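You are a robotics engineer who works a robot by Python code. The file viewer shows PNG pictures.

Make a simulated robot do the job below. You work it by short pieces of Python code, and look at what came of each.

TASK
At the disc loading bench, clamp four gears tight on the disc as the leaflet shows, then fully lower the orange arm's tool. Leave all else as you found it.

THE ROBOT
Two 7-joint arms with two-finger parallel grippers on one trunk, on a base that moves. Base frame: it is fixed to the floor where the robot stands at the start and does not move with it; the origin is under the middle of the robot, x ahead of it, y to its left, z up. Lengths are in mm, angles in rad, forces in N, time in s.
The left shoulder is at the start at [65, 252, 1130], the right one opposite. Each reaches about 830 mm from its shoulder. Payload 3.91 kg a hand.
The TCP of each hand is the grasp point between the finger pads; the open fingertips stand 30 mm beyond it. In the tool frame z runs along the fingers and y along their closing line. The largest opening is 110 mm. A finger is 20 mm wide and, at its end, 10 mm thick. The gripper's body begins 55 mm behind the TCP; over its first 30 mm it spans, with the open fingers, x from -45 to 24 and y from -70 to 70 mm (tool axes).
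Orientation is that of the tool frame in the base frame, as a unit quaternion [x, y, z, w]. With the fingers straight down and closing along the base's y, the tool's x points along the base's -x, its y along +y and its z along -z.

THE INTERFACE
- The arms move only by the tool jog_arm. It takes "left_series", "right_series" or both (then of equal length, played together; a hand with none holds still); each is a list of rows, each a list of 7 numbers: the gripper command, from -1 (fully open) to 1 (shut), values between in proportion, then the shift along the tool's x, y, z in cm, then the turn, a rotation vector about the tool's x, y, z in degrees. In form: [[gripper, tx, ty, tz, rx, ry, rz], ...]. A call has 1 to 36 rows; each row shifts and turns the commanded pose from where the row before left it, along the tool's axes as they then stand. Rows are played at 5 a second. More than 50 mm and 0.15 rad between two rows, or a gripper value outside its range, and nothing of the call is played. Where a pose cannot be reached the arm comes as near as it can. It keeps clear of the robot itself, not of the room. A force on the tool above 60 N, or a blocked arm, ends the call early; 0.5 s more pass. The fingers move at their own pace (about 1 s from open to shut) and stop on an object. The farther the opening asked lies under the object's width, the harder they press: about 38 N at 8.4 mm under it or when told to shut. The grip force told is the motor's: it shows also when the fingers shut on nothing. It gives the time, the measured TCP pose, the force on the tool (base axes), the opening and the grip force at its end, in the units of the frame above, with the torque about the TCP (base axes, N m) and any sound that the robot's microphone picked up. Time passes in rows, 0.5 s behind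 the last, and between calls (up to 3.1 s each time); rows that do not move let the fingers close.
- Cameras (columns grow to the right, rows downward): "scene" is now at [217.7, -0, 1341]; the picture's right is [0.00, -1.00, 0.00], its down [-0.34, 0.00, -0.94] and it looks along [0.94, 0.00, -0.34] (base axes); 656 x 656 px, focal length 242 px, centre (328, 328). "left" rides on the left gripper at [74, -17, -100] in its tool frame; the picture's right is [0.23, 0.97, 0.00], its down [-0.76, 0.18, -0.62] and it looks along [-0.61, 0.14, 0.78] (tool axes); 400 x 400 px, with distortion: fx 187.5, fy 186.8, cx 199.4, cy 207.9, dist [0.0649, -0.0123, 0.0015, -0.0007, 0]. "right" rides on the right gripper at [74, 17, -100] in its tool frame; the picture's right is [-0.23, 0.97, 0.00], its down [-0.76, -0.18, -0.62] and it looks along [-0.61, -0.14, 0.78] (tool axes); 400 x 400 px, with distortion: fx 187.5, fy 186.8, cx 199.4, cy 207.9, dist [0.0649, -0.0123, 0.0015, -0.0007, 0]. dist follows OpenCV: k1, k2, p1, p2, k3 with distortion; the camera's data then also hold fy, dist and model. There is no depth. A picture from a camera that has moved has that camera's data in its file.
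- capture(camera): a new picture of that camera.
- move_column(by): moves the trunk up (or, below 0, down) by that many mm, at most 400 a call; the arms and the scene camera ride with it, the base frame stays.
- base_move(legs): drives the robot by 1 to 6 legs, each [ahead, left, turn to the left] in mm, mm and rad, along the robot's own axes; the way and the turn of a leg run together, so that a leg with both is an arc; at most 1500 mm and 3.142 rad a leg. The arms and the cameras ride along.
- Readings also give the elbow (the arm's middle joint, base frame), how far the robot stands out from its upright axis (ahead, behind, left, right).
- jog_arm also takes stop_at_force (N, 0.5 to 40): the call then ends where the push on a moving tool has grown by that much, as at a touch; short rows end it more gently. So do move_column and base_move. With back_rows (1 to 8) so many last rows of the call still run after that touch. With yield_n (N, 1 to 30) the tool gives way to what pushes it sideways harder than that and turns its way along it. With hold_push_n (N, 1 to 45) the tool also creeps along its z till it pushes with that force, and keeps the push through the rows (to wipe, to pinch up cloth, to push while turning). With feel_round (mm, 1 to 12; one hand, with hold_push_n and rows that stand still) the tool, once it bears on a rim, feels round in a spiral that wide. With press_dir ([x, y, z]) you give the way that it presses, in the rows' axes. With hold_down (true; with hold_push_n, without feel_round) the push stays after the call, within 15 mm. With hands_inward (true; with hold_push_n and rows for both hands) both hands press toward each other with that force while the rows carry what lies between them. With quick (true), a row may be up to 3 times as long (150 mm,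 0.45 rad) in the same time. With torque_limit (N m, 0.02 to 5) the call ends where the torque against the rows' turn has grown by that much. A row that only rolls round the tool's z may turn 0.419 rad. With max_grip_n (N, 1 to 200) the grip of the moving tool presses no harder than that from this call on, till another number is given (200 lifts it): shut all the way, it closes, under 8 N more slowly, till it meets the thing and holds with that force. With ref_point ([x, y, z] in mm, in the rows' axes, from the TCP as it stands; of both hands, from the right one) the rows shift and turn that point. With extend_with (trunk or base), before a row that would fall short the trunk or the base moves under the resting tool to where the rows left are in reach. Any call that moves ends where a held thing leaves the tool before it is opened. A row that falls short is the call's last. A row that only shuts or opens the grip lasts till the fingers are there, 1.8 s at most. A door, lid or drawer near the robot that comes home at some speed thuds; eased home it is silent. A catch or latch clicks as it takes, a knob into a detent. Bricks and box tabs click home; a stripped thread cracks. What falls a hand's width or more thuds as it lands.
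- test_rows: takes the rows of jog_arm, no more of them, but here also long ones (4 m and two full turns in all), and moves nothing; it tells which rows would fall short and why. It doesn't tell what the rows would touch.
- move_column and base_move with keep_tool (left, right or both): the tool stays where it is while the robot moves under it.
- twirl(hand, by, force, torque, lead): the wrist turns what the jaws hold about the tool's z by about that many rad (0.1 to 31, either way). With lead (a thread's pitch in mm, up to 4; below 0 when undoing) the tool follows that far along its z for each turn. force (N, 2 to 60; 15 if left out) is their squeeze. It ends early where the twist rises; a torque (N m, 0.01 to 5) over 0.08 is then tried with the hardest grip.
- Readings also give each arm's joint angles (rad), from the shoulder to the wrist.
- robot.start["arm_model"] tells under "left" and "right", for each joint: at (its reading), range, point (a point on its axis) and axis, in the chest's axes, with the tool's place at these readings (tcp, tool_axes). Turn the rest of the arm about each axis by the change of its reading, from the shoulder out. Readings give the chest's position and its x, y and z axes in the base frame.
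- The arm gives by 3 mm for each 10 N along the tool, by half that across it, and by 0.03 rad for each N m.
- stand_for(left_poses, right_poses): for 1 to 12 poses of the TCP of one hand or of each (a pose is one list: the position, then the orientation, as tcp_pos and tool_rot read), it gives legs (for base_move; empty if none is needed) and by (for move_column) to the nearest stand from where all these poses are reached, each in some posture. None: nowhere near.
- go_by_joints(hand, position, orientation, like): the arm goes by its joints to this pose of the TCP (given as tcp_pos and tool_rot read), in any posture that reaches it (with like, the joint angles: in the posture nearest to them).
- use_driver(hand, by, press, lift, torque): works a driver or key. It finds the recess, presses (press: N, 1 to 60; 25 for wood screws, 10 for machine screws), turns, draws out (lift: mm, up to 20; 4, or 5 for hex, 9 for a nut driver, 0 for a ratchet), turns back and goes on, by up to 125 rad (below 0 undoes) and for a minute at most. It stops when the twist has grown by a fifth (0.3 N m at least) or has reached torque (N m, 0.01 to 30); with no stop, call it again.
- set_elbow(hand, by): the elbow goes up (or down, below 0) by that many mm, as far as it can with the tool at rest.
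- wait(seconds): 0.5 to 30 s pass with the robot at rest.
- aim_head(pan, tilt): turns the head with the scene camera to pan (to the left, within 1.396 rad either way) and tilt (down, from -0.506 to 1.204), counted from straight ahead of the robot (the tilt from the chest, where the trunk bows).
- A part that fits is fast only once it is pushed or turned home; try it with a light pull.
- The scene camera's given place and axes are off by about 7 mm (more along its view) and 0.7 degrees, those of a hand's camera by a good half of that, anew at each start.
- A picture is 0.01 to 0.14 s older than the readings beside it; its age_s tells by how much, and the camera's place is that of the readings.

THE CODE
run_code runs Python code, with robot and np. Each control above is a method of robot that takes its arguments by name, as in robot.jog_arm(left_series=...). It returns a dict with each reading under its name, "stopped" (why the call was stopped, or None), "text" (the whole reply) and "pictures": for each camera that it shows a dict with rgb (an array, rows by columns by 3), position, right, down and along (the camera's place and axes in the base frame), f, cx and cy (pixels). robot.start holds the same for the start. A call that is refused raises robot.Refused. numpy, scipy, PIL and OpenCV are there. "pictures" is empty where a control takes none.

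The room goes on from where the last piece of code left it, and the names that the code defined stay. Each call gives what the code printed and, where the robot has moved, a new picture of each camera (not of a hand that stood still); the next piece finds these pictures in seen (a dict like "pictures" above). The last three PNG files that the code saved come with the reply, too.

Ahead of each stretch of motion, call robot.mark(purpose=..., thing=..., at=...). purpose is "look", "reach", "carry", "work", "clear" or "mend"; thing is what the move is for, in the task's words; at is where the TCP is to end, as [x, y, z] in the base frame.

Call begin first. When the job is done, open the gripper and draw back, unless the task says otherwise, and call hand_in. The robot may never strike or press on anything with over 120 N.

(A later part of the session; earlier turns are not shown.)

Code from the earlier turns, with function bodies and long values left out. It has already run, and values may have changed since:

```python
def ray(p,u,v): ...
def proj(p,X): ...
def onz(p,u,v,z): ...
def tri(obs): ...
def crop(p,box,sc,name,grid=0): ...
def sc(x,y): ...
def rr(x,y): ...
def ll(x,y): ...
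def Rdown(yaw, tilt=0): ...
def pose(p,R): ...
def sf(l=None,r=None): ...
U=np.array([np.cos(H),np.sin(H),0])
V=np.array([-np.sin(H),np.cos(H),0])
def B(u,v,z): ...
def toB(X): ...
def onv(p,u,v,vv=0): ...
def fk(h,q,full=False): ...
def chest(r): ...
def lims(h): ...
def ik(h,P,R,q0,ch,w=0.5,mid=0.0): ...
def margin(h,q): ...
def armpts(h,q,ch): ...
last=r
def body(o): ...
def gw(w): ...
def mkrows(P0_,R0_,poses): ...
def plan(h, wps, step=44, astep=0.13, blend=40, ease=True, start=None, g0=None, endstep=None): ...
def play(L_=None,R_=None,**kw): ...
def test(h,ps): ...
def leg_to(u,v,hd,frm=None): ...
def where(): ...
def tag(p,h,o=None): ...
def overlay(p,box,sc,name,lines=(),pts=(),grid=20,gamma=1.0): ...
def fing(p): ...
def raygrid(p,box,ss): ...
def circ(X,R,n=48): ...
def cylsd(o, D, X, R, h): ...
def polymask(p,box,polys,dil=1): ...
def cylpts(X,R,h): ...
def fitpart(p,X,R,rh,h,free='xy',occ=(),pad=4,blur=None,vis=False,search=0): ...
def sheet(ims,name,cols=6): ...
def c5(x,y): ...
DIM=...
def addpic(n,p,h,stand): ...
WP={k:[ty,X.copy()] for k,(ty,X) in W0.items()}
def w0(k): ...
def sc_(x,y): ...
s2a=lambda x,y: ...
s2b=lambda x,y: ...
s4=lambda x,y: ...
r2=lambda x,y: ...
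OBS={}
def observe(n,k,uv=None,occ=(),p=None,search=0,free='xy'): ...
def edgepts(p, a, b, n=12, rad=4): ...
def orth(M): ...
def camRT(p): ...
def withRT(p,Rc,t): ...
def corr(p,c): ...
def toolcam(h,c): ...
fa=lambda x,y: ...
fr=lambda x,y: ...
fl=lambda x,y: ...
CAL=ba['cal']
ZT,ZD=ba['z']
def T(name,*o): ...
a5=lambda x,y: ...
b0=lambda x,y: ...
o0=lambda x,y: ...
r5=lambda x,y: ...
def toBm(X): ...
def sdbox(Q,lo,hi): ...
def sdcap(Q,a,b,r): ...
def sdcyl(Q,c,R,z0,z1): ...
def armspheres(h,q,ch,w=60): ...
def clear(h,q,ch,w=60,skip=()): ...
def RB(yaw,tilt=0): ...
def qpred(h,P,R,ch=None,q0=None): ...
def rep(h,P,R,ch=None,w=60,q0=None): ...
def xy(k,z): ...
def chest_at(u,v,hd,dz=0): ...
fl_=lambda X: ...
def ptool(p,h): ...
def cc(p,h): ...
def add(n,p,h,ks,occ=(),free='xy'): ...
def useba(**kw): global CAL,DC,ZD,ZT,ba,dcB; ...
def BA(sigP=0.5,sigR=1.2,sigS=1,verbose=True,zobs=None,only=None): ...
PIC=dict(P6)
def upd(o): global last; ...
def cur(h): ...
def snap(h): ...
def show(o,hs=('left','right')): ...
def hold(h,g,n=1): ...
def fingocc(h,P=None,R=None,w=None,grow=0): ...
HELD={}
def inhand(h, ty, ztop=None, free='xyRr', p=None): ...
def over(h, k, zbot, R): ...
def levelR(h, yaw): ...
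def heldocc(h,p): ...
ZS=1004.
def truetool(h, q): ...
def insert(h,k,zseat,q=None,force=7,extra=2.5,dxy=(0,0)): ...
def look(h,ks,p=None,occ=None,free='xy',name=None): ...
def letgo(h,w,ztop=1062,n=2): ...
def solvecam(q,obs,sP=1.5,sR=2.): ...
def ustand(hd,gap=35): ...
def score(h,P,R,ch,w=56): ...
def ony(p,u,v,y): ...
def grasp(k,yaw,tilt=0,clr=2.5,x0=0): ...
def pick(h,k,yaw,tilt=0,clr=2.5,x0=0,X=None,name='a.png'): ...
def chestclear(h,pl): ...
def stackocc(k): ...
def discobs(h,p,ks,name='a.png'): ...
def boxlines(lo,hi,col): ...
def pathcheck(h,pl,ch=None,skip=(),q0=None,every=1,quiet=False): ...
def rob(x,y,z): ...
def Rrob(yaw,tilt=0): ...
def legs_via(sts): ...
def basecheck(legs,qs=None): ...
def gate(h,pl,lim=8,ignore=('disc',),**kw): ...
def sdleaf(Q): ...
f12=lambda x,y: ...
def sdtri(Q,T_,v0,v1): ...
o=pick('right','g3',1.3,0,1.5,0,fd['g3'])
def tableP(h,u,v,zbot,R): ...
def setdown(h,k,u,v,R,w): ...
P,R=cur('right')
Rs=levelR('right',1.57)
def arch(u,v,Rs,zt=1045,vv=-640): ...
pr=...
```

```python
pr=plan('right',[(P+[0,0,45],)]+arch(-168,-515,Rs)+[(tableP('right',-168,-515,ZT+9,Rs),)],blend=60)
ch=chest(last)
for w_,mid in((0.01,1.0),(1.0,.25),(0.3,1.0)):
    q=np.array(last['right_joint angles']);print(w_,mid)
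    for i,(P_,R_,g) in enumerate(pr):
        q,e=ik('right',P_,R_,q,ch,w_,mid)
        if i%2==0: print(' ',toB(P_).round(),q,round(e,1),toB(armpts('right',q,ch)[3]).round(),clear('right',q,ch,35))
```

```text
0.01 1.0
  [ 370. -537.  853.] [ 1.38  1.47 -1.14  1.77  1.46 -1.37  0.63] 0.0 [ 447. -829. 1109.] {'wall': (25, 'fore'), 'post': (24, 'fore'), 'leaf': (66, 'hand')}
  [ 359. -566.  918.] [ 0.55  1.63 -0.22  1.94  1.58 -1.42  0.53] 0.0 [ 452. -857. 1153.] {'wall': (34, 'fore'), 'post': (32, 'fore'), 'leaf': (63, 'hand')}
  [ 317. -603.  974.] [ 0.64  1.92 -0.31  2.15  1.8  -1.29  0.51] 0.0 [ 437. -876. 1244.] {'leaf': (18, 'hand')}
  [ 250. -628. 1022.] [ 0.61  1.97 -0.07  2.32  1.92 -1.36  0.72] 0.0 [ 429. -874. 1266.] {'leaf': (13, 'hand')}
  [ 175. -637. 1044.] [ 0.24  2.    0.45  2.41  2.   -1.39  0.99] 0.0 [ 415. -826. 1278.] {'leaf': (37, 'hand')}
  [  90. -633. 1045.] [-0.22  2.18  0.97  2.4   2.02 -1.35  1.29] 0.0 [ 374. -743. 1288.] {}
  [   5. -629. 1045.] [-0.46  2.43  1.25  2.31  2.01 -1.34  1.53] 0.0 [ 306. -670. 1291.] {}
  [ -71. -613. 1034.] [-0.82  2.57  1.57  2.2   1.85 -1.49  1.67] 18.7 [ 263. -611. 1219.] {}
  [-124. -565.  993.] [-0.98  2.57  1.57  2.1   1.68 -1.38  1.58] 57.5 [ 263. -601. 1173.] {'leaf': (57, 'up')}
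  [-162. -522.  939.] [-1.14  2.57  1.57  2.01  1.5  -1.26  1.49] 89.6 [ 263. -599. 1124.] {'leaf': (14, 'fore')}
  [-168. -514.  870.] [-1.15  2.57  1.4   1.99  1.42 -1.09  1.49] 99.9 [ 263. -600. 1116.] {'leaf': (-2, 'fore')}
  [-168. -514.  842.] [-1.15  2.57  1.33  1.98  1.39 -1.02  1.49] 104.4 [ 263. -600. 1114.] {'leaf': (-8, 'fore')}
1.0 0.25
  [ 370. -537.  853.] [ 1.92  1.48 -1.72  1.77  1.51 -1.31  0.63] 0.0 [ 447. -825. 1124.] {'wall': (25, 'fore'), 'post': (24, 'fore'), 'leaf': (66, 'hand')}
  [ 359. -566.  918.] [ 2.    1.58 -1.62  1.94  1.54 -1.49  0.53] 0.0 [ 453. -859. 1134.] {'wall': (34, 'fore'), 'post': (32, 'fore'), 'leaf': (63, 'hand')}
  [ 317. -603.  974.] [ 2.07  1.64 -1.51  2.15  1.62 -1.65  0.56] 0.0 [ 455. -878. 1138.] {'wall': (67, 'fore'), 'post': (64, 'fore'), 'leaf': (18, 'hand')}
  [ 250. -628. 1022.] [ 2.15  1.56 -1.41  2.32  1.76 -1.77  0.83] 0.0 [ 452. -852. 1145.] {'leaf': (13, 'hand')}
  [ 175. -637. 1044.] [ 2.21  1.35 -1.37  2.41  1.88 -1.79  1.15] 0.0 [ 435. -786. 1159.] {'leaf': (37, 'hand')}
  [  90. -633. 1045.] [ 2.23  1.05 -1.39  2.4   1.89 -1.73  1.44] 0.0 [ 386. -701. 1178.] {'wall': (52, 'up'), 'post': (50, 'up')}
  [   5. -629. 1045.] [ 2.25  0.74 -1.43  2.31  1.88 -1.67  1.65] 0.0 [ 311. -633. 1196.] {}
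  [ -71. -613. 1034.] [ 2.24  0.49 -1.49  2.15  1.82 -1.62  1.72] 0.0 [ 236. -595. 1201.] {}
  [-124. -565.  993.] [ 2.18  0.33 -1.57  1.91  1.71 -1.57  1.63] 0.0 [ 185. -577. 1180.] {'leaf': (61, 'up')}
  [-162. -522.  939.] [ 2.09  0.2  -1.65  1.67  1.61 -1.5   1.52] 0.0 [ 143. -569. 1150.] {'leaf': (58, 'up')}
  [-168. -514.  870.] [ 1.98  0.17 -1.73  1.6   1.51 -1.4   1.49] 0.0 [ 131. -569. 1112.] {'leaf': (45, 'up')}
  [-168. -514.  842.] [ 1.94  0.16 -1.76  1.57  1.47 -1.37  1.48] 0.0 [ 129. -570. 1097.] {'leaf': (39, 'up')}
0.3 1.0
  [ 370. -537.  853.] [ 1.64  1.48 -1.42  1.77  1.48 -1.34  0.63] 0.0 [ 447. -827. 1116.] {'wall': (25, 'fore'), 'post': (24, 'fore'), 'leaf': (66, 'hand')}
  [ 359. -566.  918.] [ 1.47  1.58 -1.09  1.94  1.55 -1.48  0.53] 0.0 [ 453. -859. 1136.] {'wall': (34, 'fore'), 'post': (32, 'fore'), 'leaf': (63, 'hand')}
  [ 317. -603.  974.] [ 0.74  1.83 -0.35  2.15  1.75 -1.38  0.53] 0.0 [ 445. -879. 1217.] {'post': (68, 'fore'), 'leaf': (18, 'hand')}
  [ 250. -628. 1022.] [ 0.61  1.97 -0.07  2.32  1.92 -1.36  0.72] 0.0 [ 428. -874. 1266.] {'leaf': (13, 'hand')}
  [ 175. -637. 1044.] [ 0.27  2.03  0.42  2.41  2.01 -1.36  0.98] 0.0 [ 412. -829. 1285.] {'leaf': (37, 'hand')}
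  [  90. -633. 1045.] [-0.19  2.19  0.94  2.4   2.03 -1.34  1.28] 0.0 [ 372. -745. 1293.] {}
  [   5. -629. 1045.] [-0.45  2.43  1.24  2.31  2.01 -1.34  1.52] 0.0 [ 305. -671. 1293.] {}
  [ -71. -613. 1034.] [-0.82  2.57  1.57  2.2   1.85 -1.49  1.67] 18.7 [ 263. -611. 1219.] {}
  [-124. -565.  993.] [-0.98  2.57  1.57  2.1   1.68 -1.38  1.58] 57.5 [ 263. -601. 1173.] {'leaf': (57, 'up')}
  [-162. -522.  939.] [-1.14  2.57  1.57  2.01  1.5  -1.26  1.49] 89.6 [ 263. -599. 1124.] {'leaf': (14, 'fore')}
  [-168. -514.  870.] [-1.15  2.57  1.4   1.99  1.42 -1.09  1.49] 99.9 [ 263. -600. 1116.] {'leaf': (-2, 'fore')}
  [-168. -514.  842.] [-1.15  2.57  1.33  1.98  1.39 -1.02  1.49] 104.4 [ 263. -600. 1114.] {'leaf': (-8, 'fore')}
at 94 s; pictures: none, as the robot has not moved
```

```python
def pathcheck(h,pl,ch=None,skip=(),q0=None,every=1,quiet=False):
    ch=ch or chest(last);worst={};em=0;mm=9
    for (w_,mid) in((0.6,.5),(1.0,0.1)):
        q=np.array(last[h+'_joint angles']) if q0 is None else q0
        for P,R,g in pl[::-1][::every][::-1]:
            q,e=ik(h,P,R,q,ch,w_,mid);em=max(em,e);mm=min(mm,margin(h,q))
            for k,v in clear(h,q,ch,55*(1-g) if g<.9 else 36,skip).items():
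                if k not in worst or v[0]<worst[k][0]: worst[k]=(v[0],v[1],tuple(int(x) for x in toB(P)))
    if not quiet: print(h,'rows',len(pl),'ikerr %.1f marg %.2f'%(em,mm),worst)
    return worst
SR2=(-425,-985,1.62)
def sidestep(st):
    lg=[leg_to(*st)[0]];w=basecheck(lg)
    if min(w.values())<25: raise RuntimeError(str(w))
    o=upd(robot.base_move(legs=lg));show(o,['right']);print(where())
    if o['stopped']: raise RuntimeError('base stopped')
def ferry(k,u,v,w,via=()):
    P,R=cur('right');Rs=levelR('right',1.5)
    pr=plan('right',[(P+[0,0,45],)]+list(via)+[(B(335,-675,885),Rs)],blend=45)
    gate('right',pr,lim=12)
    robot.mark(purpose='carry',thing=('green washer' if k[0]=='g' else 'nut')+' to the front of the bench',at=fl_(tableP('right',u,v,ZT,Rs)))
    o=play(R_=pr);show(o,['right'])
    sidestep(SR2);snap('right')
    pr=plan('right',[(B(u,-645,885),),(tableP('right',u,v,ZT+42,Rs),),(tableP('right',u,v,ZT+9,Rs),)],blend=35)
    gate('right',pr,lim=15)
    o=play(R_=pr);snap('right');setdown('right',k,u,v,Rs,w)
ferry('g3',-5,-535,52)
```

```text
right rows 7 ikerr 0.0 marg 0.21 {'wall': (25, 'fore', (370, -536, 851)), 'post': (24, 'fore', (370, -536, 851)), 'leaf': (66, 'hand', (370, -536, 851))}
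t 95.9 stopped None
right B [ 336.08 -675.81  884.2 ] read [ 336.08 -675.81  884.2 ] ytr 1.501 -0.001 0.001 F [-0.1, -0.3, 0.0] M [0.0, -0.02, 0.01] w 32.5 g 38.0
   q [2.018, 1.873, -1.77, 2.302, 1.426, -1.4, 0.564] elbowB [ 450.27 -955.52 1127.7 ]
  >> stops so far: 1
base path {'leg': 126, 'top': 256, 'rightleaf': 53}
t 99.2 stopped None
right B [  36.17 -686.82  883.9 ] read [  36.17 -686.82  883.9 ] ytr 1.499 -0.001 0.001 F [0.1, -0.7, -0.4] M [0.02, -0.01, 0.0] w 32.5 g 37.6
   q [2.018, 1.873, -1.77, 2.302, 1.426, -1.401, 0.564] elbowB [ 150.12 -966.08 1131.7 ]
  >> stops so far: 1
[-425.54 -986.08    1.62]
right rows 7 ikerr 0.0 marg 0.21 {'leaf': (39, 'fing', (-5, -534, 841))}
t 102.3 stopped stopped in row 3 (right hand): the force on the tool changed by as much as was asked; the commanded pose now lies on the row's line, as far along as the tool got
right B [  -6.34 -534.45  833.5 ] read [  -6.34 -534.45  833.5 ] ytr 1.499 -0.001 0.001 F [-0.1, -0.3, 0.0] M [-0.05, 0.0, 0.01] w 32.5 g 37.8
   q [1.911, 1.337, -1.768, 1.861, 1.445, -1.272, 0.668] elbowB [ 133.38 -793.75 1117.1 ]
  >> stops so far: 1
  >> stopped in row 3 (right hand): the force on the tool changed by as much as was asked; the commanded pose now lies on the row's line, as far along as the tool got
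bottom [  -6.05 -535.27  802.39]
at 103 s; pictures: scene, right, left
```

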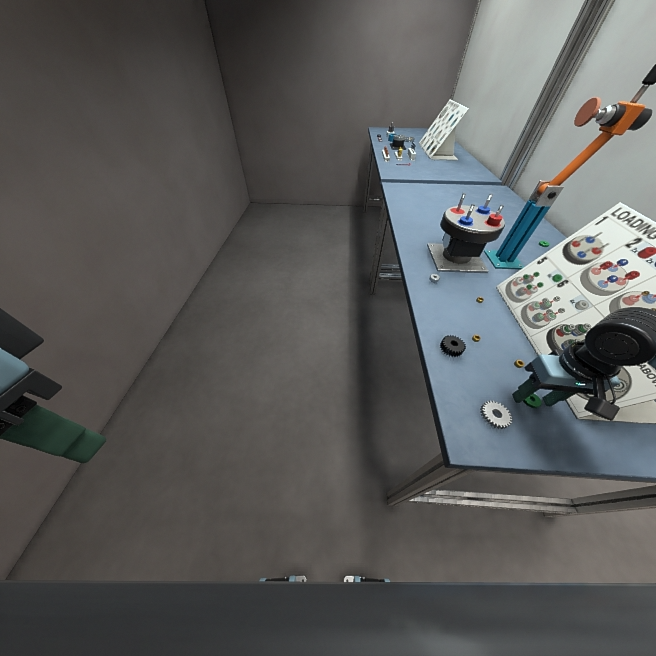

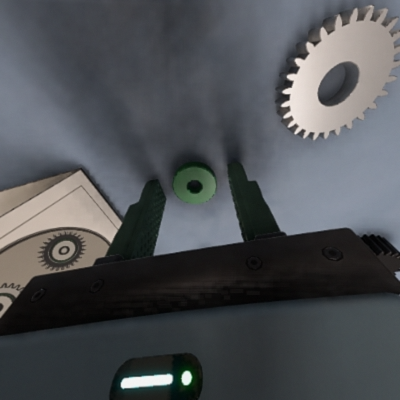

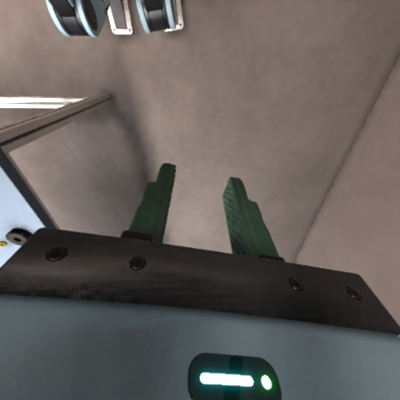

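```python
def backin():
    P,R=cur('right')
    pr=plan('right',[(P+[0,0,45],),(B(toB(P)[0]+10,-650,885),),(B(38,-688,885),RB(1.5))],blend=35)
    gate('right',pr,lim=15)
    robot.mark(purpose='clear',thing='part set down',at=fl_(B(38,-688,885)))
    play(R_=pr)
    robot.mark(purpose='reach',thing='next part behind the leaflet',at=fl_(B(340,-675,885)))
    sidestep((-130,-976,1.62));snap('right')
backin()
Pg,Rg=grasp('g4',.55,.1,1.3,1)
pr=plan('right',[(B(365,-560,880),RB(1.0,.08)),(B(392,-430,872),Rg),(Pg+[0,0,28],)],blend=40,step=38)
gate('right',pr,lim=15)
robot.mark(purpose='reach',thing='second green washer behind the leaflet',at=fl_(Pg))
o=play(R_=pr);show(o,['right']);print(clear('right',last['right_joint angles'],chest(last)))
fd=look('right',['g4','red2','nut4'],name='a.png')
```

```text
right rows 8 ikerr 0.0 marg 0.22 {'leaf': (36, 'fing', (-6, -534, 850))}
base path {'leg': 128, 'top': 258, 'rightleaf': 58}
t 108.1 stopped None
right B [ 333.56 -681.1   885.4 ] read [ 333.56 -681.1   885.4 ] ytr 1.496 -0.000 0.000 F [0.2, -0.8, 0.2] M [0.0, -0.03, 0.02] w 51.8 g 0.0
   q [1.937, 1.89, -1.674, 2.309, 1.452, -1.391, 0.553] elbowB [ 446.47 -961.92 1131.  ]
  >> stops so far: 1
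[-130.33 -979.42    1.62]
right rows 11 ikerr 0.0 marg 0.24 {'wall': (20, 'hand', (401, -393, 861)), 'post': (31, 'fore', (374, -514, 877)), 'leaf': (46, 'hand', (389, -442, 872))}
t 110.7 stopped None
right B [ 404.25 -394.74  862.9 ] read [ 404.25 -394.74  862.9 ] ytr 0.551 0.098 0.000 F [-0.6, 1.0, 0.4] M [0.0, 0.0, 0.0] w 51.8 g 0.1
   q [1.901, 1.086, -1.588, 1.138, 1.478, -1.363, 1.136] elbowB [ 391.45 -706.94 1104.2 ]
  >> stops so far: 1
{'wall': (17, 'hand'), 'post': (50, 'up')}
right g4 B [ 401.54 -392.11  809.05] moved [-1.27  0.26  0.  ] [17.3   5.7   6.5   6.85]
right red2 B [ 393.91 -293.62  821.55] moved [-1.27 -0.75  0.  ] [17.7   5.5  20.    8.29]
right nut4 B [ 307.33 -357.08  816.81] moved [-1.46 -0.13  0.  ] [14.8   5.4  14.   19.72]
at 111 s; pictures: scene, right, left, a.png
```

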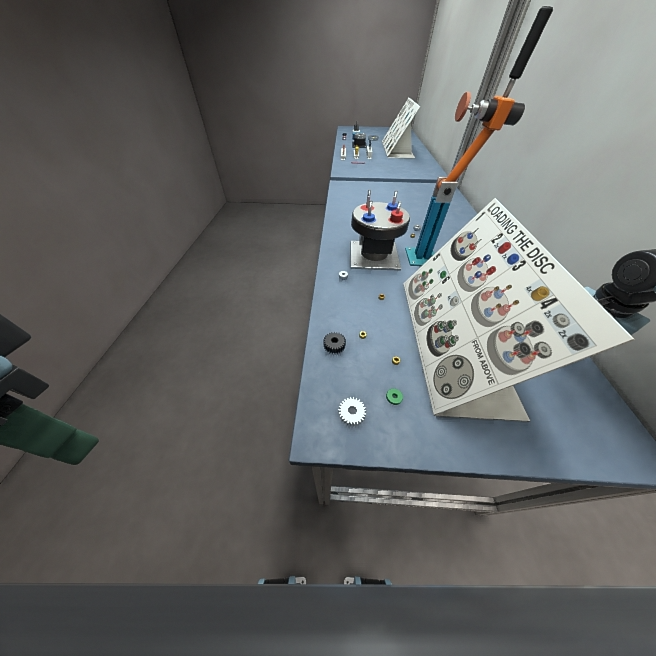

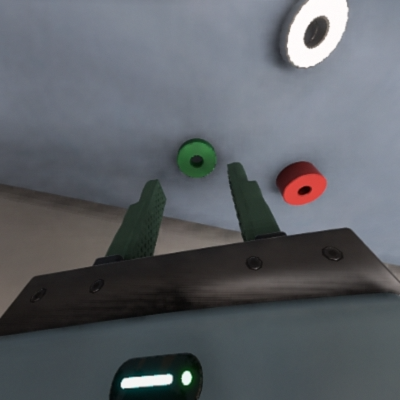

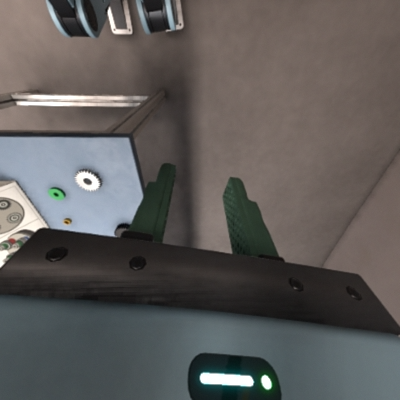

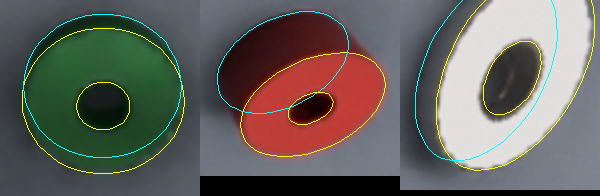

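```python
def inhand(h,ty,ztop=None,free='xy',p=None):
    p=p or snap(h);P,R=ptool(p,h);q=cc(p,h);R_,rh,hh=DIM[ty]
    if ztop is None: X=P+R.apply(HELD[h]['top'])
    else:
        d=R.apply([0,0,1]);X=P+d*(ztop-P[2])/d[2]
    f=fitpart(q,X,R_,rh,hh,free,fingocc(h,P,R),vis=330,search=3)
    t=R.inv().apply(f['X']-P);print(h,ty,'top in tool',t,np.round([f['R'],f['r'],f['h'],f['rms']],2))
    HELD[h]=dict(ty=ty,top=t,axis=R.inv().apply([0,0,-1]) if ztop is not None else HELD[h]['axis'],h=hh);return f['im']
o=pick('right','g4',.55,.1,1.3,1,fd['g4'])
assert 30<last['right_width']<36 and not o['stopped']
ferry('g4',-5,-612,52,via=[(B(388,-440,880),),(B(362,-560,882),levelR('right',1.0))])
```

```text
t 113.0 stopped None
right B [ 402.91 -392.21  833.8 ] read [ 402.71 -392.18  833.7 ] ytr 0.551 0.100 -0.000 F [0.7, -0.1, -0.9] M [-0.01, 0.0, 0.02] w 32.8 g 38.1
   q [1.88, 1.061, -1.648, 1.11, 1.501, -1.286, 1.148] elbowB [ 384.74 -702.48 1093.1 ]
  >> stops so far: 1
right green top in tool [ 1.47  0.06 25.  ] [17.3   5.7   6.5   9.82]
tcp [ 400.45 -392.73  834.06] aim [ 400.17 -392.95  833.99]
right rows 12 ikerr 0.0 marg 0.16 {'wall': (21, 'hand', (400, -392, 853)), 'post': (31, 'fore', (380, -476, 880)), 'leaf': (44, 'hand', (387, -441, 880))}
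t 115.8 stopped None
right B [ 336.67 -676.61  883.6 ] read [ 336.67 -676.61  883.6 ] ytr 1.499 0.102 0.002 F [0.9, 0.3, -0.4] M [0.02, 0.01, -0.03] w 32.8 g 37.8
   q [1.911, 1.939, -1.651, 2.347, 1.401, -1.292, 0.548] elbowB [ 444.22 -973.41 1136.  ]
  >> stops so far: 1
base path {'leg': 132, 'top': 262, 'rightleaf': 59}
t 119.1 stopped None
right B [  42.96 -679.35  884.1 ] read [  42.96 -679.35  884.1 ] ytr 1.501 0.102 0.002 F [-0.1, -0.3, 0.5] M [0.01, 0.02, 0.03] w 32.8 g 38.2
   q [1.911, 1.939, -1.651, 2.346, 1.401, -1.292, 0.55] elbowB [ 152.82 -977.62 1136.9 ]
  >> stops so far: 1
[-421.52 -986.28    1.62]
right rows 6 ikerr 0.0 marg 0.15 {'leaf': (50, 'hand', (-4, -613, 842))}
t 122.3 stopped stopped in row 3 (right hand): the force on the tool changed by as much as was asked; the commanded pose now lies on the row's line, as far along as the tool got
right B [  -4.51 -614.02  832.8 ] read [  -4.51 -614.02  832.8 ] ytr 1.501 0.102 0.002 F [-0.5, 0.4, -0.3] M [-0.04, 0.01, 0.01] w 32.8 g 37.9
   q [1.799, 1.623, -1.679, 2.227, 1.279, -1.203, 0.78] elbowB [ 159.13 -876.32 1119.3 ]
  >> stops so far: 1
  >> stopped in row 3 (right hand): the force on the tool changed by as much as was asked; the commanded pose now lies on the row's line, as far along as the tool got
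bottom [  -4.53 -612.94  801.29]
at 123 s; pictures: scene, right, left, a.png
```

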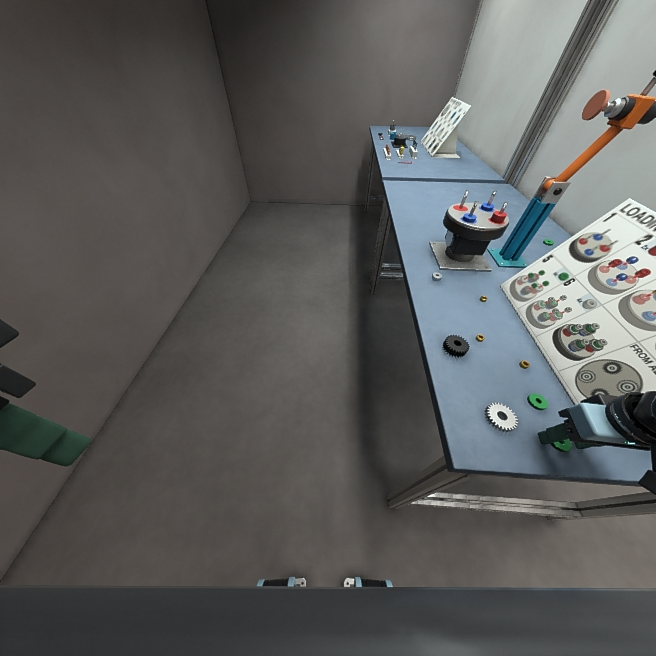

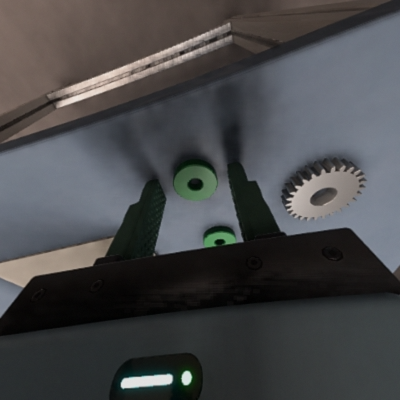

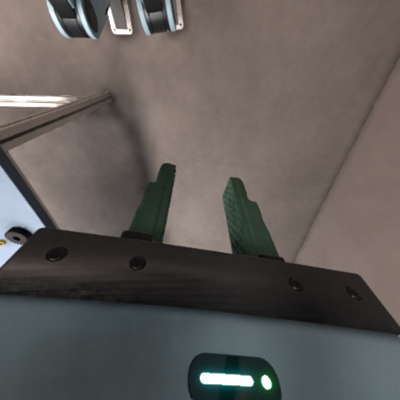

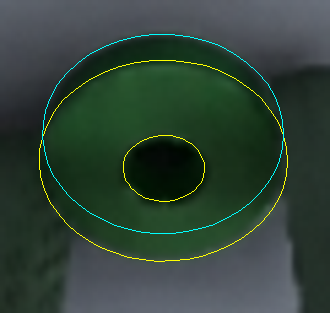

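```python
print(last['chest position'],last['trunk travel left (down, up)'])
def backin(w):
    P,R=cur('right');b=toB(P)
    pr=plan('right',[(P+[0,0,45],)]+([(B(b[0]+10,-650,885),)] if b[1]>-600 else [])+[(B(42,-688,885),RB(1.5),gw(w))],blend=35)
    gate('right',pr,lim=15)
    robot.mark(purpose='clear',thing='part set down',at=fl_(B(42,-688,885)))
    play(R_=pr)
    robot.mark(purpose='reach',thing='next part behind the leaflet',at=fl_(B(340,-675,885)))
    sidestep((-130,-976,1.62));snap('right')
backin(46)
print(last['chest position'],last['trunk travel left (down, up)'])
Pg,Rg=grasp('nut4',1.57,0,3)
pr=plan('right',[(B(360,-560,882),Rg),(B(355,-410,878),),(B(318,-362,872),),(Pg+[0,0,30],)],blend=30,step=38)
gate('right',pr,lim=15)
robot.mark(purpose='reach',thing='nut behind the leaflet',at=fl_(Pg))
o=play(R_=pr);show(o,['right']);print(clear('right',last['right_joint angles'],chest(last),46))
fd=look('right',['nut4','red2'],name='a.png',free='xyRr')
```

```text
[359.1, -1269.9, 1132.9] [-388.0, 126.0]
right rows 6 ikerr 0.0 marg 0.19 {'leaf': (49, 'fing', (-4, -614, 849))}
base path {'leg': 128, 'top': 258, 'rightleaf': 56}
t 128.4 stopped None
right B [ 333.76 -677.79  884.9 ] read [ 333.76 -677.79  884.9 ] ytr 1.501 -0.001 -0.001 F [0.0, 0.5, 0.1] M [0.01, 0.02, 0.02] w 45.5 g 0.0
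   q [1.843, 1.909, -1.58, 2.318, 1.478, -1.368, 0.539] elbowB [ 441.61 -958.56 1139.2 ]
  >> stops so far: 1
[-131.01 -975.27    1.62]
[641.5, -1215.8, 1132.0] [-387.0, 127.0]
right rows 12 ikerr 0.0 marg 0.25 {'wall': (34, 'fore', (358, -528, 881)), 'post': (33, 'fore', (358, -528, 881)), 'leaf': (28, 'fing', (308, -356, 864))}
t 131.2 stopped None
right B [ 308.87 -358.68  864.1 ] read [ 308.87 -358.68  864.1 ] ytr 1.568 -0.002 -0.001 F [0.6, -0.9, -0.3] M [0.01, -0.02, -0.03] w 45.5 g 0.0
   q [1.885, 0.923, -1.527, 1.105, 1.518, -1.45, 0.236] elbowB [ 350.47 -659.58 1095.9 ]
  >> stops so far: 1
{'leaf': (27, 'fing')}
right nut4 B [ 308.06 -357.24  816.81] moved [-0.73 -0.29  0.  ] [14.36  5.77 14.    7.86]
right red2 B [ 395.18 -292.88  821.55] moved [0. 0. 0.] [17.7   5.5  20.    5.71]
at 131 s; pictures: scene, right, left, a.png
```

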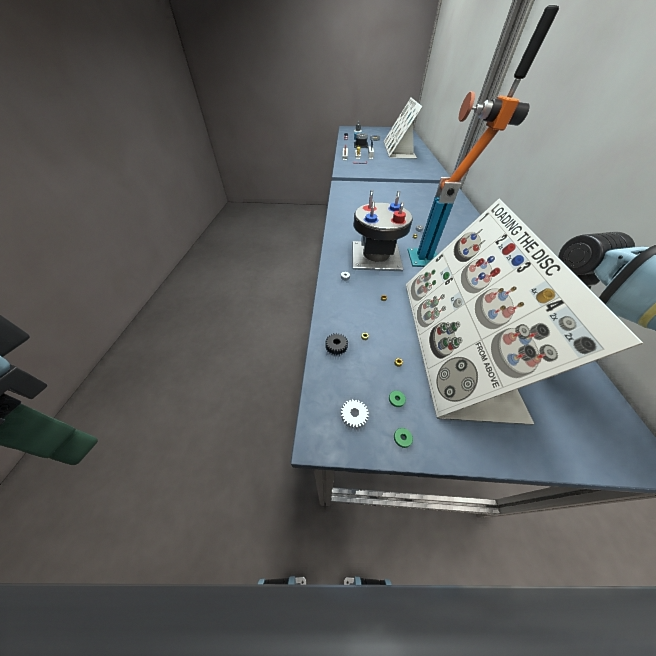

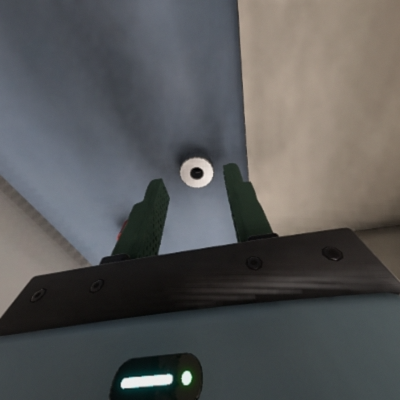

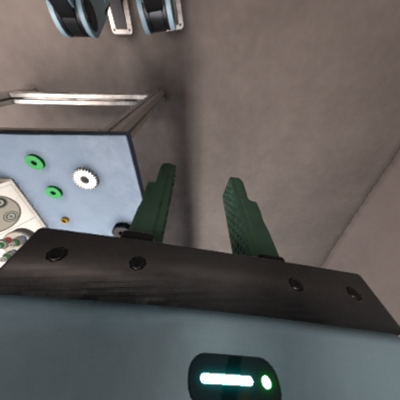

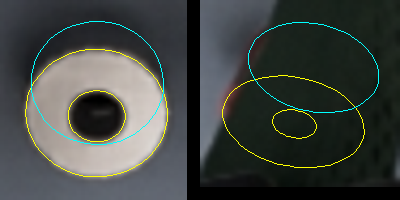

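```python
DIM['nut']=(14.4,5.75,14.5)
o=pick('right','nut4',1.57,0,3,0,fd['nut4'])
assert 25<last['right_width']<32 and not o['stopped']
ferry('nut4',-72,-482,46,via=[(B(355,-410,882),),(B(358,-560,884),)])
```

```text
t 133.7 stopped None
right B [ 308.02 -356.94  834.4 ] read [ 307.74 -356.79  834.4 ] ytr 1.568 -0.002 -0.001 F [0.1, 0.1, -0.3] M [0.0, -0.02, -0.03] w 28.9 g 38.4
   q [1.831, 0.894, -1.522, 1.056, 1.51, -1.396, 0.218] elbowB [ 344.83 -658.73 1079.3 ]
  >> stops so far: 1
right nut top in tool [ 0.99 -0.23 18.82] [14.4   5.75 14.5  14.86]
tcp [ 307.3  -355.77  835.63] aim [ 308.06 -357.24  834.85]
right rows 12 ikerr 0.0 marg 0.22 {'leaf': (20, 'fing', (307, -355, 853)), 'wall': (36, 'fore', (356, -541, 883)), 'post': (34, 'fore', (356, -541, 883))}
t 136.5 stopped None
right B [ 338.01 -675.09  883.4 ] read [ 338.01 -675.09  883.4 ] ytr 1.500 0.004 0.001 F [0.5, -0.2, -0.5] M [0.01, 0.04, -0.01] w 28.9 g 38.1
   q [1.806, 1.902, -1.571, 2.295, 1.473, -1.339, 0.525] elbowB [ 438.7  -955.08 1144.7 ]
  >> stops so far: 1
base path {'leg': 127, 'top': 258, 'rightleaf': 54}
t 139.5 stopped None
right B [  44.87 -686.11  885.2 ] read [  44.87 -686.11  885.2 ] ytr 1.501 0.003 0.003 F [-0.9, 0.7, 0.4] M [0.0, -0.02, -0.03] w 28.9 g 37.7
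   q [1.806, 1.902, -1.573, 2.297, 1.473, -1.337, 0.525] elbowB [ 151.95 -968.68 1146.9 ]
  >> stops so far: 1
[-426.03 -985.3     1.62]
right rows 10 ikerr 0.0 marg 0.11 {}
t 143.3 stopped stopped in row 3 (right hand): the force on the tool changed by as much as was asked; the commanded pose now lies on the row's line, as far along as the tool got
right B [ -70.6  -481.86  834.2 ] read [ -70.6  -481.86  834.2 ] ytr 1.501 0.003 0.003 F [0.5, 0.3, -0.4] M [-0.04, -0.01, 0.02] w 28.9 g 38.4
   q [1.768, 1.136, -1.518, 1.782, 1.408, -1.391, 0.777] elbowB [ 101.32 -732.87 1082.1 ]
  >> stops so far: 1
  >> stopped in row 3 (right hand): the force on the tool changed by as much as was asked; the commanded pose now lies on the row's line, as far along as the tool got
bottom [ -70.57 -482.77  800.88]
at 144 s; pictures: scene, right, left, a.png
```

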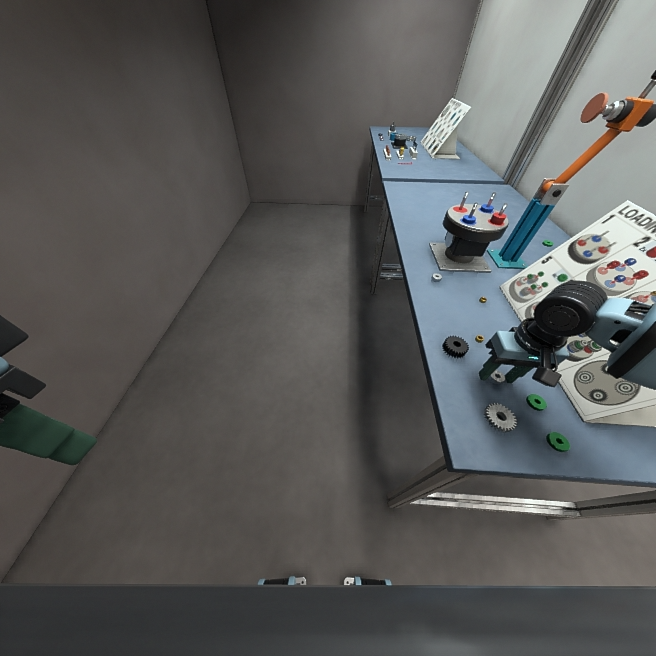

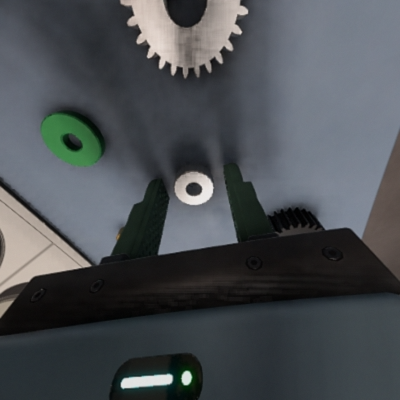

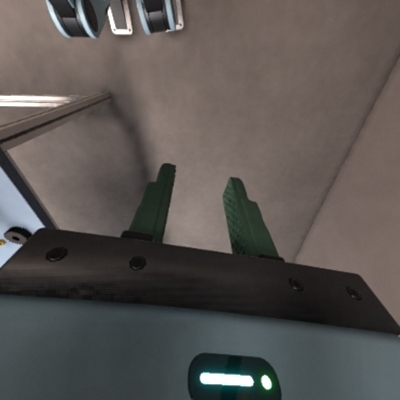

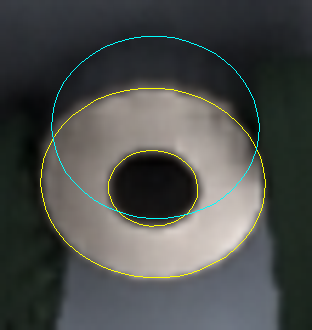

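```python
backin(54)
Pg,Rg=grasp('red2',1.0,.32,3,2)
pr=plan('right',[(B(368,-540,885),RB(1.25,.15)),(B(388,-380,880),Rg),(Pg+[0,0,34],)],blend=40,step=40)
gate('right',pr,lim=15)
robot.mark(purpose='reach',thing='red spacer behind the leaflet',at=fl_(Pg))
o=play(R_=pr);show(o,['right']);print(clear('right',last['right_joint angles'],chest(last),54))
fd=look('right',['red2'],name='a.png',free='xyRrh')
```

```text
right rows 10 ikerr 0.0 marg 0.12 {}
base path {'leg': 128, 'top': 258, 'rightleaf': 58}
t 150.3 stopped None
right B [ 339.27 -681.45  885.  ] read [ 339.27 -681.45  885.  ] ytr 1.496 -0.004 -0.004 F [-0.2, -0.3, 0.0] M [0.02, -0.02, 0.0] w 54.7 g 0.1
   q [1.78, 1.899, -1.567, 2.311, 1.461, -1.335, 0.552] elbowB [ 447.45 -962.07 1150.7 ]
  >> stops so far: 1
[-128.59 -974.63    1.61]
right rows 13 ikerr 0.0 marg 0.24 {'wall': (27, 'hand', (391, -305, 871)), 'post': (31, 'fore', (368, -529, 884)), 'leaf': (54, 'hand', (386, -385, 879))}
t 153.4 stopped None
right B [ 394.43 -299.1   870.5 ] read [ 394.43 -299.1   870.5 ] ytr 0.995 0.320 -0.001 F [-0.8, -0.2, 0.5] M [0.03, -0.01, 0.04] w 54.7 g 0.0
   q [1.859, 0.873, -1.47, 0.873, 1.307, -1.203, 0.668] elbowB [ 345.2  -653.63 1089.4 ]
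  >> stops so far: 1
{'wall': (24, 'hand'), 'leaf': (67, 'fore')}
right red2 B [ 395.26 -294.09  821.55] moved [ 0.08 -1.21  0.  ] [18.12  5.53 20.32  9.78]
at 153 s; pictures: scene, right, left, a.png
```

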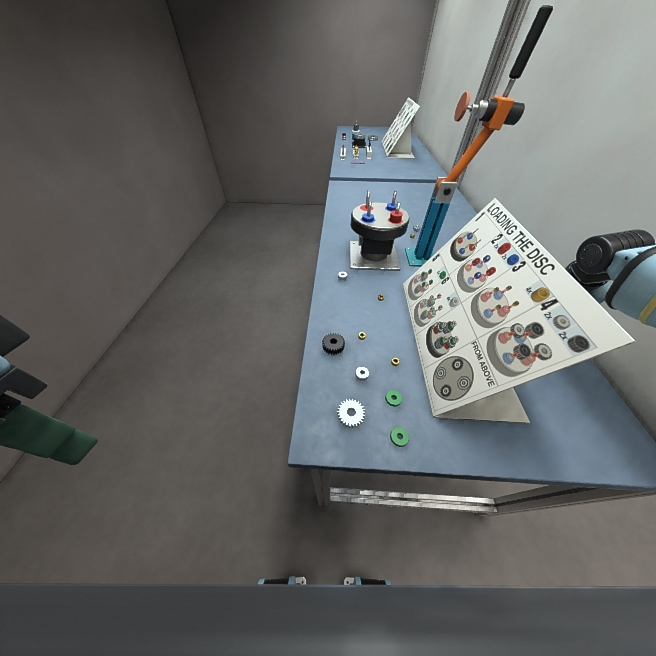

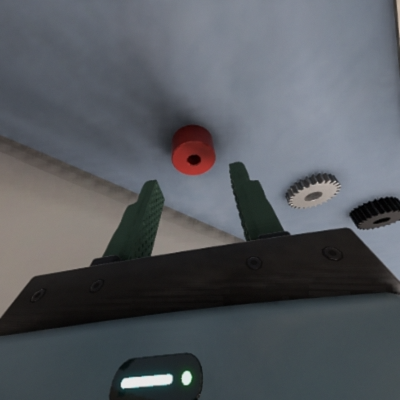

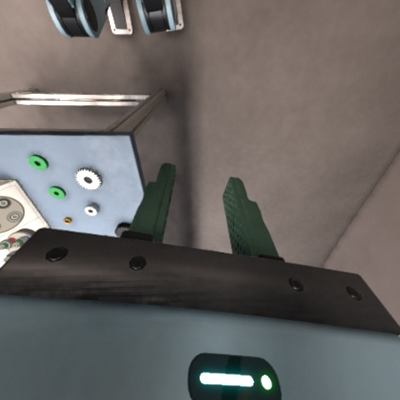

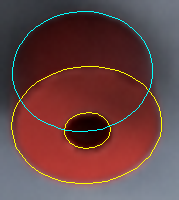

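```python
DIM['red']=(18.05,5.6,20.2);DIM['blue']=(18.05,5.6,10)
o=pick('right','red2',1.0,.32,3,2,fd['red2'])
assert 32<last['right_width']<38 and not o['stopped']
P,R=cur('right')
pr=plan('right',[(P+[0,0,45],),(B(385,-390,885),),(B(362,-560,905),levelR('right',1.3)),(B(315,-660,1075),levelR('right',1.75))],blend=45)
gate('right',pr,lim=15)
robot.mark(purpose='carry',thing='red spacer to the front red stud',at=fl_(xy('pRF',988)))
o=play(R_=pr);show(o)
SD=(-400,20,0)
legs=legs_via([(-450,-985,1.3),(-570,-560,.45),SD]);print(legs);w=basecheck(legs)
```

```text
t 155.9 stopped None
right B [ 391.37 -297.93  835.1 ] read [ 391.47 -297.95  835.4 ] ytr 1.003 0.321 -0.003 F [0.8, 0.1, 0.3] M [-0.02, 0.01, 0.0] w 34.6 g 37.6
   q [1.803, 0.838, -1.494, 0.813, 1.328, -1.122, 0.651] elbowB [ 336.45 -653.31 1075.1 ]
  >> stops so far: 1
right red top in tool [-0.52  0.05 15.56] [18.05  5.6  20.2  14.36]
tcp [ 390.52 -296.7   836.14] aim [ 391.86 -299.37  836.47]
right rows 15 ikerr 0.0 marg 0.15 {'wall': (28, 'hand', (390, -296, 854)), 'leaf': (44, 'hand', (337, -611, 993)), 'post': (34, 'fore', (375, -463, 893))}
t 159.3 stopped None
left B [-357.84 -715.46 1105.7 ] read [-358.02 -715.33 1105.6 ] ytr 1.322 -0.007 -0.005 F [0.9, 0.0, -0.1] M [-0.06, 0.0, -0.01] w 39.8 g 0.1
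   q [2.646, 1.019, -1.497, 2.48, 2.236, -1.665, 1.21] elbowB [-658.67 -772.04 1245.9 ]
right B [ 314.61 -661.95 1074.1 ] read [ 314.61 -661.95 1074.1 ] ytr 1.746 0.321 -0.002 F [0.4, 0.1, -0.3] M [-0.03, 0.02, -0.01] w 34.6 g 37.7
   q [2.061, 1.957, -1.105, 2.368, 1.815, -1.6, 0.321] elbowB [ 443.6  -984.24 1146.5 ]
  >> stops so far: 1
[[-46.98710510536998, 319.6644082876406, -0.31400000000000006], [256.95213536673083, 375.738461361846, -0.85], [297.6215210499895, 531.929307111729, -0.44999999999999996]]
base path {'leg': 134, 'top': 146}
at 159 s; pictures: scene, right, a.png
```

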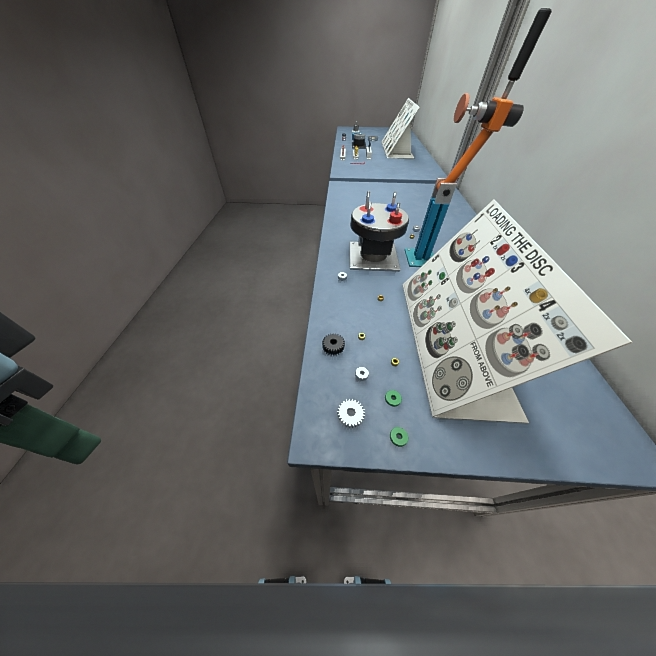

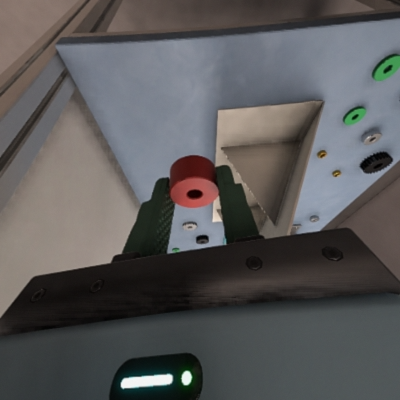

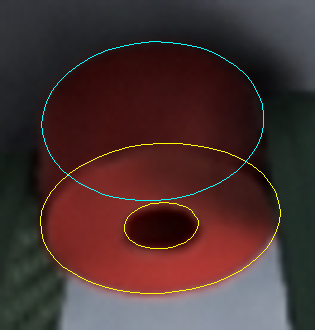

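```python
o=upd(robot.base_move(legs=legs));show(o);print(where());STAND=4
assert not o['stopped']
snap('right');snap('left')
Rr_=levelR('right',1.15);Ph=over('right','pRF',ZS+13,Rr_)
pr=plan('right',[(B(-50,-100,1085),Rr_),(Ph+[0,0,22],),(Ph,)],blend=25)
Pg,Rg=grasp('brassL',-.5,0,2.0)
pl=plan('left',[(Pg+[0,0,110]-20*U+20*V,Rg,gw(34)),(Pg+[0,0,28],)],blend=40)
gate('right',pr);gate('left',pl);chestclear('right',pr)
```

```text
t 171.0 stopped None
left B [-146.15  225.47 1104.6 ] read [-146.15  225.47 1104.6 ] ytr -0.288 -0.004 -0.006 F [-0.2, -0.5, -0.5] M [-0.01, 0.04, -0.01] w 39.8 g 0.0
   q [2.646, 1.019, -1.497, 2.48, 2.236, -1.665, 1.21] elbowB [-192.58  525.18 1245.6 ]
right B [-116.8  -449.59 1072.4 ] read [-116.8  -449.59 1072.4 ] ytr 0.137 0.322 -0.002 F [0.1, 0.2, 0.0] M [-0.01, -0.04, 0.03] w 34.6 g 37.9
   q [2.059, 1.957, -1.107, 2.365, 1.815, -1.599, 0.319] elbowB [-446.51 -563.4  1143.3 ]
  >> stops so far: 1
[-413.5     7.68    0.01]
right rows 15 ikerr 0.0 marg 0.01 {'disc': (17, 'fing', (-51, 45, 1051))}
left rows 12 ikerr 0.0 marg 0.07 {'disc': (50, 'hand', (148, 160, 888)), 'column': (37, 'hand', (152, 155, 869)), 'orange': (66, 'hand', (140, 167, 918))}
chest clearance 36
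at 171 s; pictures: scene, right, left
```

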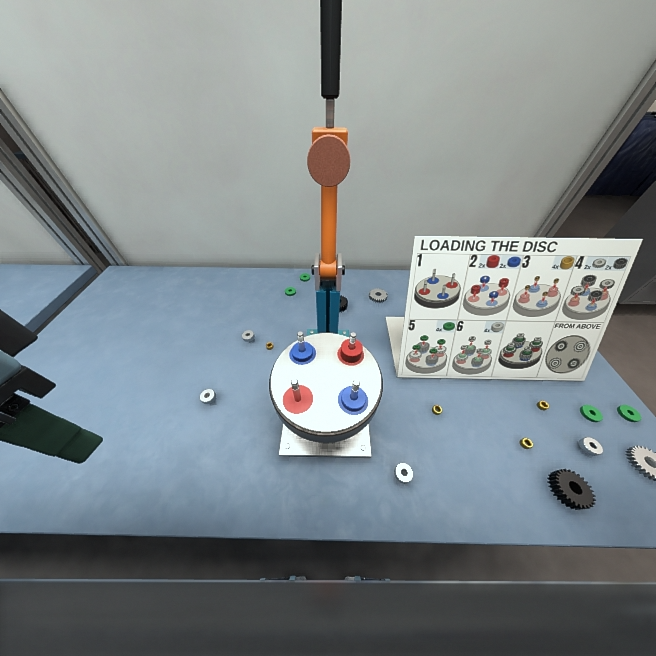

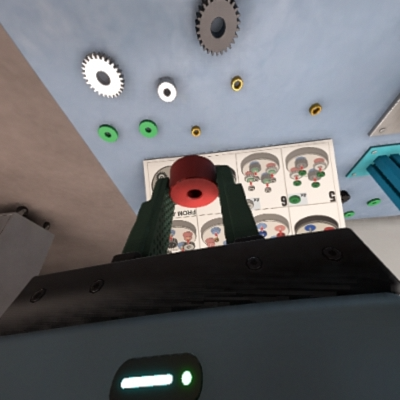

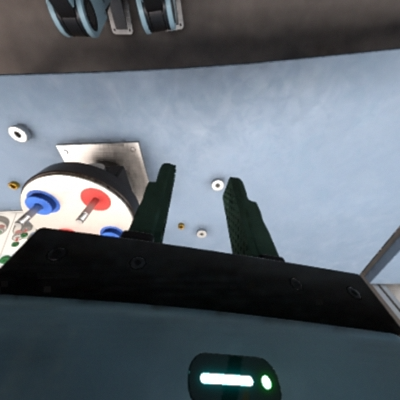

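```python
ims=add('R13',PIC['right'],'right',['g3','g4','nut4','whiteR','brass3','brass4','brass1'],occ=fingocc('right')+heldocc('right',PIC['right']))
ims+=add('S13',snap('scene'),'scene',['g3','g4','nut4','blackR','brass3','brass4','brass1','nutR','nutL','nutL2','brassL','white2','g1','g2','pRF'])
sheet(ims,'b.png',12);useba(sigP=.8,verbose=False);print(ZT,ZD,CAL)
robot.mark(purpose='carry',thing='red spacer to the front red stud; left hand reaches for a brass bush',at=fl_(over('right','pRF',ZD,Rr_)))
o=play(pl,pr);show(o)
fd=look('left',['brassL'],name='c.png',free='xyRr')
p=snap('right');obs=discobs('right',p,['pRF','pBF']);q=solvecam(cc(p,'right'),obs)
old=HELD['right']['top'].copy();inhand('right','red',p=p).save('b.png');print(old)
```

```text
R13 g3 moved [ 0.29 -0.01  0.  ] [17.3  5.7  6.5  5.6]
R13 g4 moved [ 0.03 -0.29  0.  ] [17.3   5.7   6.5   5.37]
R13 nut4 moved [-0.27 -0.9   0.  ] [14.4   5.75 14.5   9.89]
R13 whiteR moved [-0.52 -1.38  0.  ] [27.    9.   10.   25.04]
R13 brass3 moved [-0.76 -1.47  0.  ] [ 8.5   5.6  10.    7.06]
R13 brass4 moved [-0.64 -1.52  0.  ] [ 8.5   5.6  10.    9.18]
R13 brass1 moved [-0.67 -1.58  0.  ] [ 8.5  5.6 10.   8.6]
S13 g3 moved [0.37 0.93 0.  ] [17.3   5.7   6.5   6.88]
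S13 g4 moved [0.08 0.49 0.  ] [17.3   5.7   6.5   9.94]
S13 nut4 moved [-0.17 -0.51  0.  ] [14.4   5.75 14.5  15.66]
S13 blackR moved [-0.64 -1.29  0.  ] [27.    9.   20.   15.73]
S13 brass3 moved [-0.34 -0.97  0.  ] [ 8.5   5.6  10.   12.93]
S13 brass4 moved [-0.15 -1.01  0.  ] [ 8.5   5.6  10.   14.29]
S13 brass1 moved [-0.05 -0.85  0.  ] [ 8.5   5.6  10.   12.29]
S13 nutR moved [-0.21 -0.84  0.  ] [14.4   5.75 14.5  13.89]
S13 nutL moved [ 0.2  -0.92  0.  ] [14.4   5.75 14.5  12.97]
S13 nutL2 moved [ 0.27 -0.68  0.  ] [14.4   5.75 14.5  10.91]
S13 brassL moved [ 0.3  -0.72  0.  ] [ 8.5   5.6  10.    7.89]
S13 white2 moved [-0.18 -0.71  0.  ] [27.    9.   10.   10.75]
S13 g1 moved [ 0.06 -0.63  0.  ] [17.3   5.7   6.5  18.08]
S13 g2 moved [ 0.76 -0.52  0.  ] [17.3   5.7   6.5   4.99]
S13 pRF moved [-0.07 -0.79  0.  ] [22.41  0.    0.   30.91]
801.7499878255775 951.8214999409739 {'scene': array([ 3.31, -3.99,  9.69, -5.72,  3.36, -5.18]), 'left': array([-1.89, -1.12,  2.46,  0.18,  5.6 ,  3.25]), 'right': array([ 3.69, -0.9 ,  2.3 ,  3.43,  3.77,  2.3 ])}
t 174.3 stopped None
left B [152.75 152.79 859.3 ] read [152.75 152.79 859.3 ] ytr -0.498 0.000 -0.002 F [0.0, 0.1, 0.8] M [0.01, 0.04, 0.0] w 34.5 g 0.0
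   q [2.028, 0.456, -1.801, 1.431, 1.59, -1.332, 0.471] elbowB [ -40.08  380.56 1120.1 ]
right B [ -50.61   47.9  1050.1 ] read [ -50.61   47.9  1050.1 ] ytr 1.146 0.323 0.000 F [0.3, -0.3, -1.0] M [0.05, -0.01, 0.01] w 34.6 g 37.1
   q [2.11, 0.272, -1.312, 2.091, 1.557, -1.529, 0.693] elbowB [ -20.03 -303.82 1161.7 ]
  >> stops so far: 1
left brassL B [155.39 154.86 810.82] moved [0.57 0.98 0.  ] [ 9.    5.58 10.   10.73]
pRF [0.12 1.16 0.  ] 20.8
pBF [0.01 1.19 0.  ] 10.2
cam corr [-0.61 -0.4  -0.87  0.44  0.17 -0.47] res px [ 0.03 -0.02 -0.02  0.01]
right red top in tool [-1.15 -0.12 15.77] [18.05  5.6  20.2  22.33]
[-0.52  0.05 15.56]
at 174 s; pictures: scene, right, left, c.png, a.png, b.png
```

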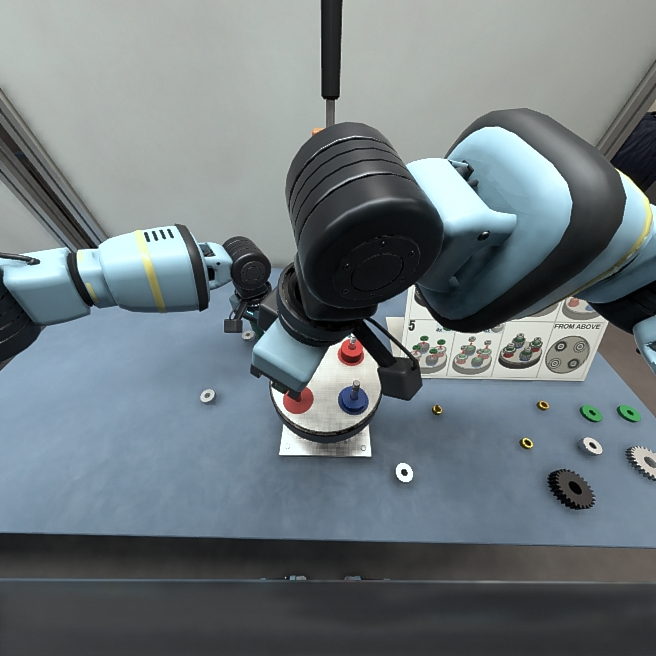

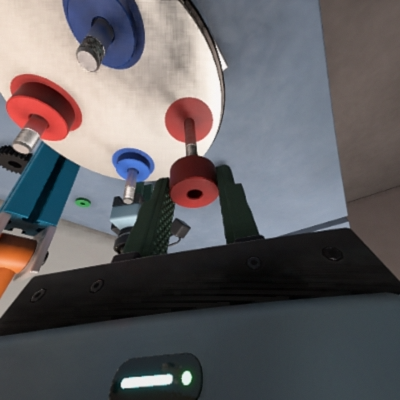

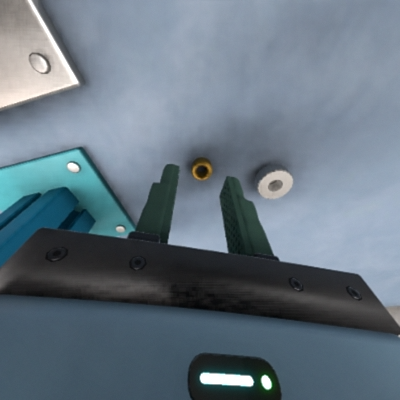

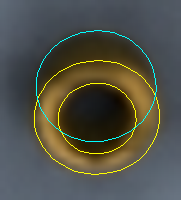

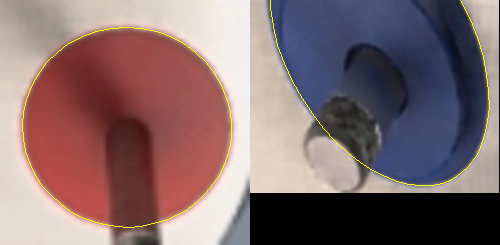

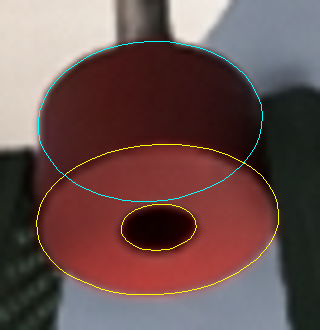

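```python
o,zb=insert('right','pRF',ZD,q)
```

```text
shift [-1.32 -1.83 -8.56] turn [-0.53  1.33 -0.  ]
t 177.4 stopped None
right B [-51.83  45.86 984.4 ] read [-51.83  45.86 984.4 ] ytr 1.147 0.321 -0.002 F [1.0, 0.6, 4.1] M [0.01, 0.02, 0.01] w 34.6 g 38.5
   q [2.014, 0.293, -1.431, 2.14, 1.405, -1.452, 0.71] elbowB [ -16.37 -307.71 1124.4 ]
  >> stops so far: 1
bottom at [-49.18  51.32 949.6 ] seat 951.8214999409739
at 177 s; pictures: scene, right
```

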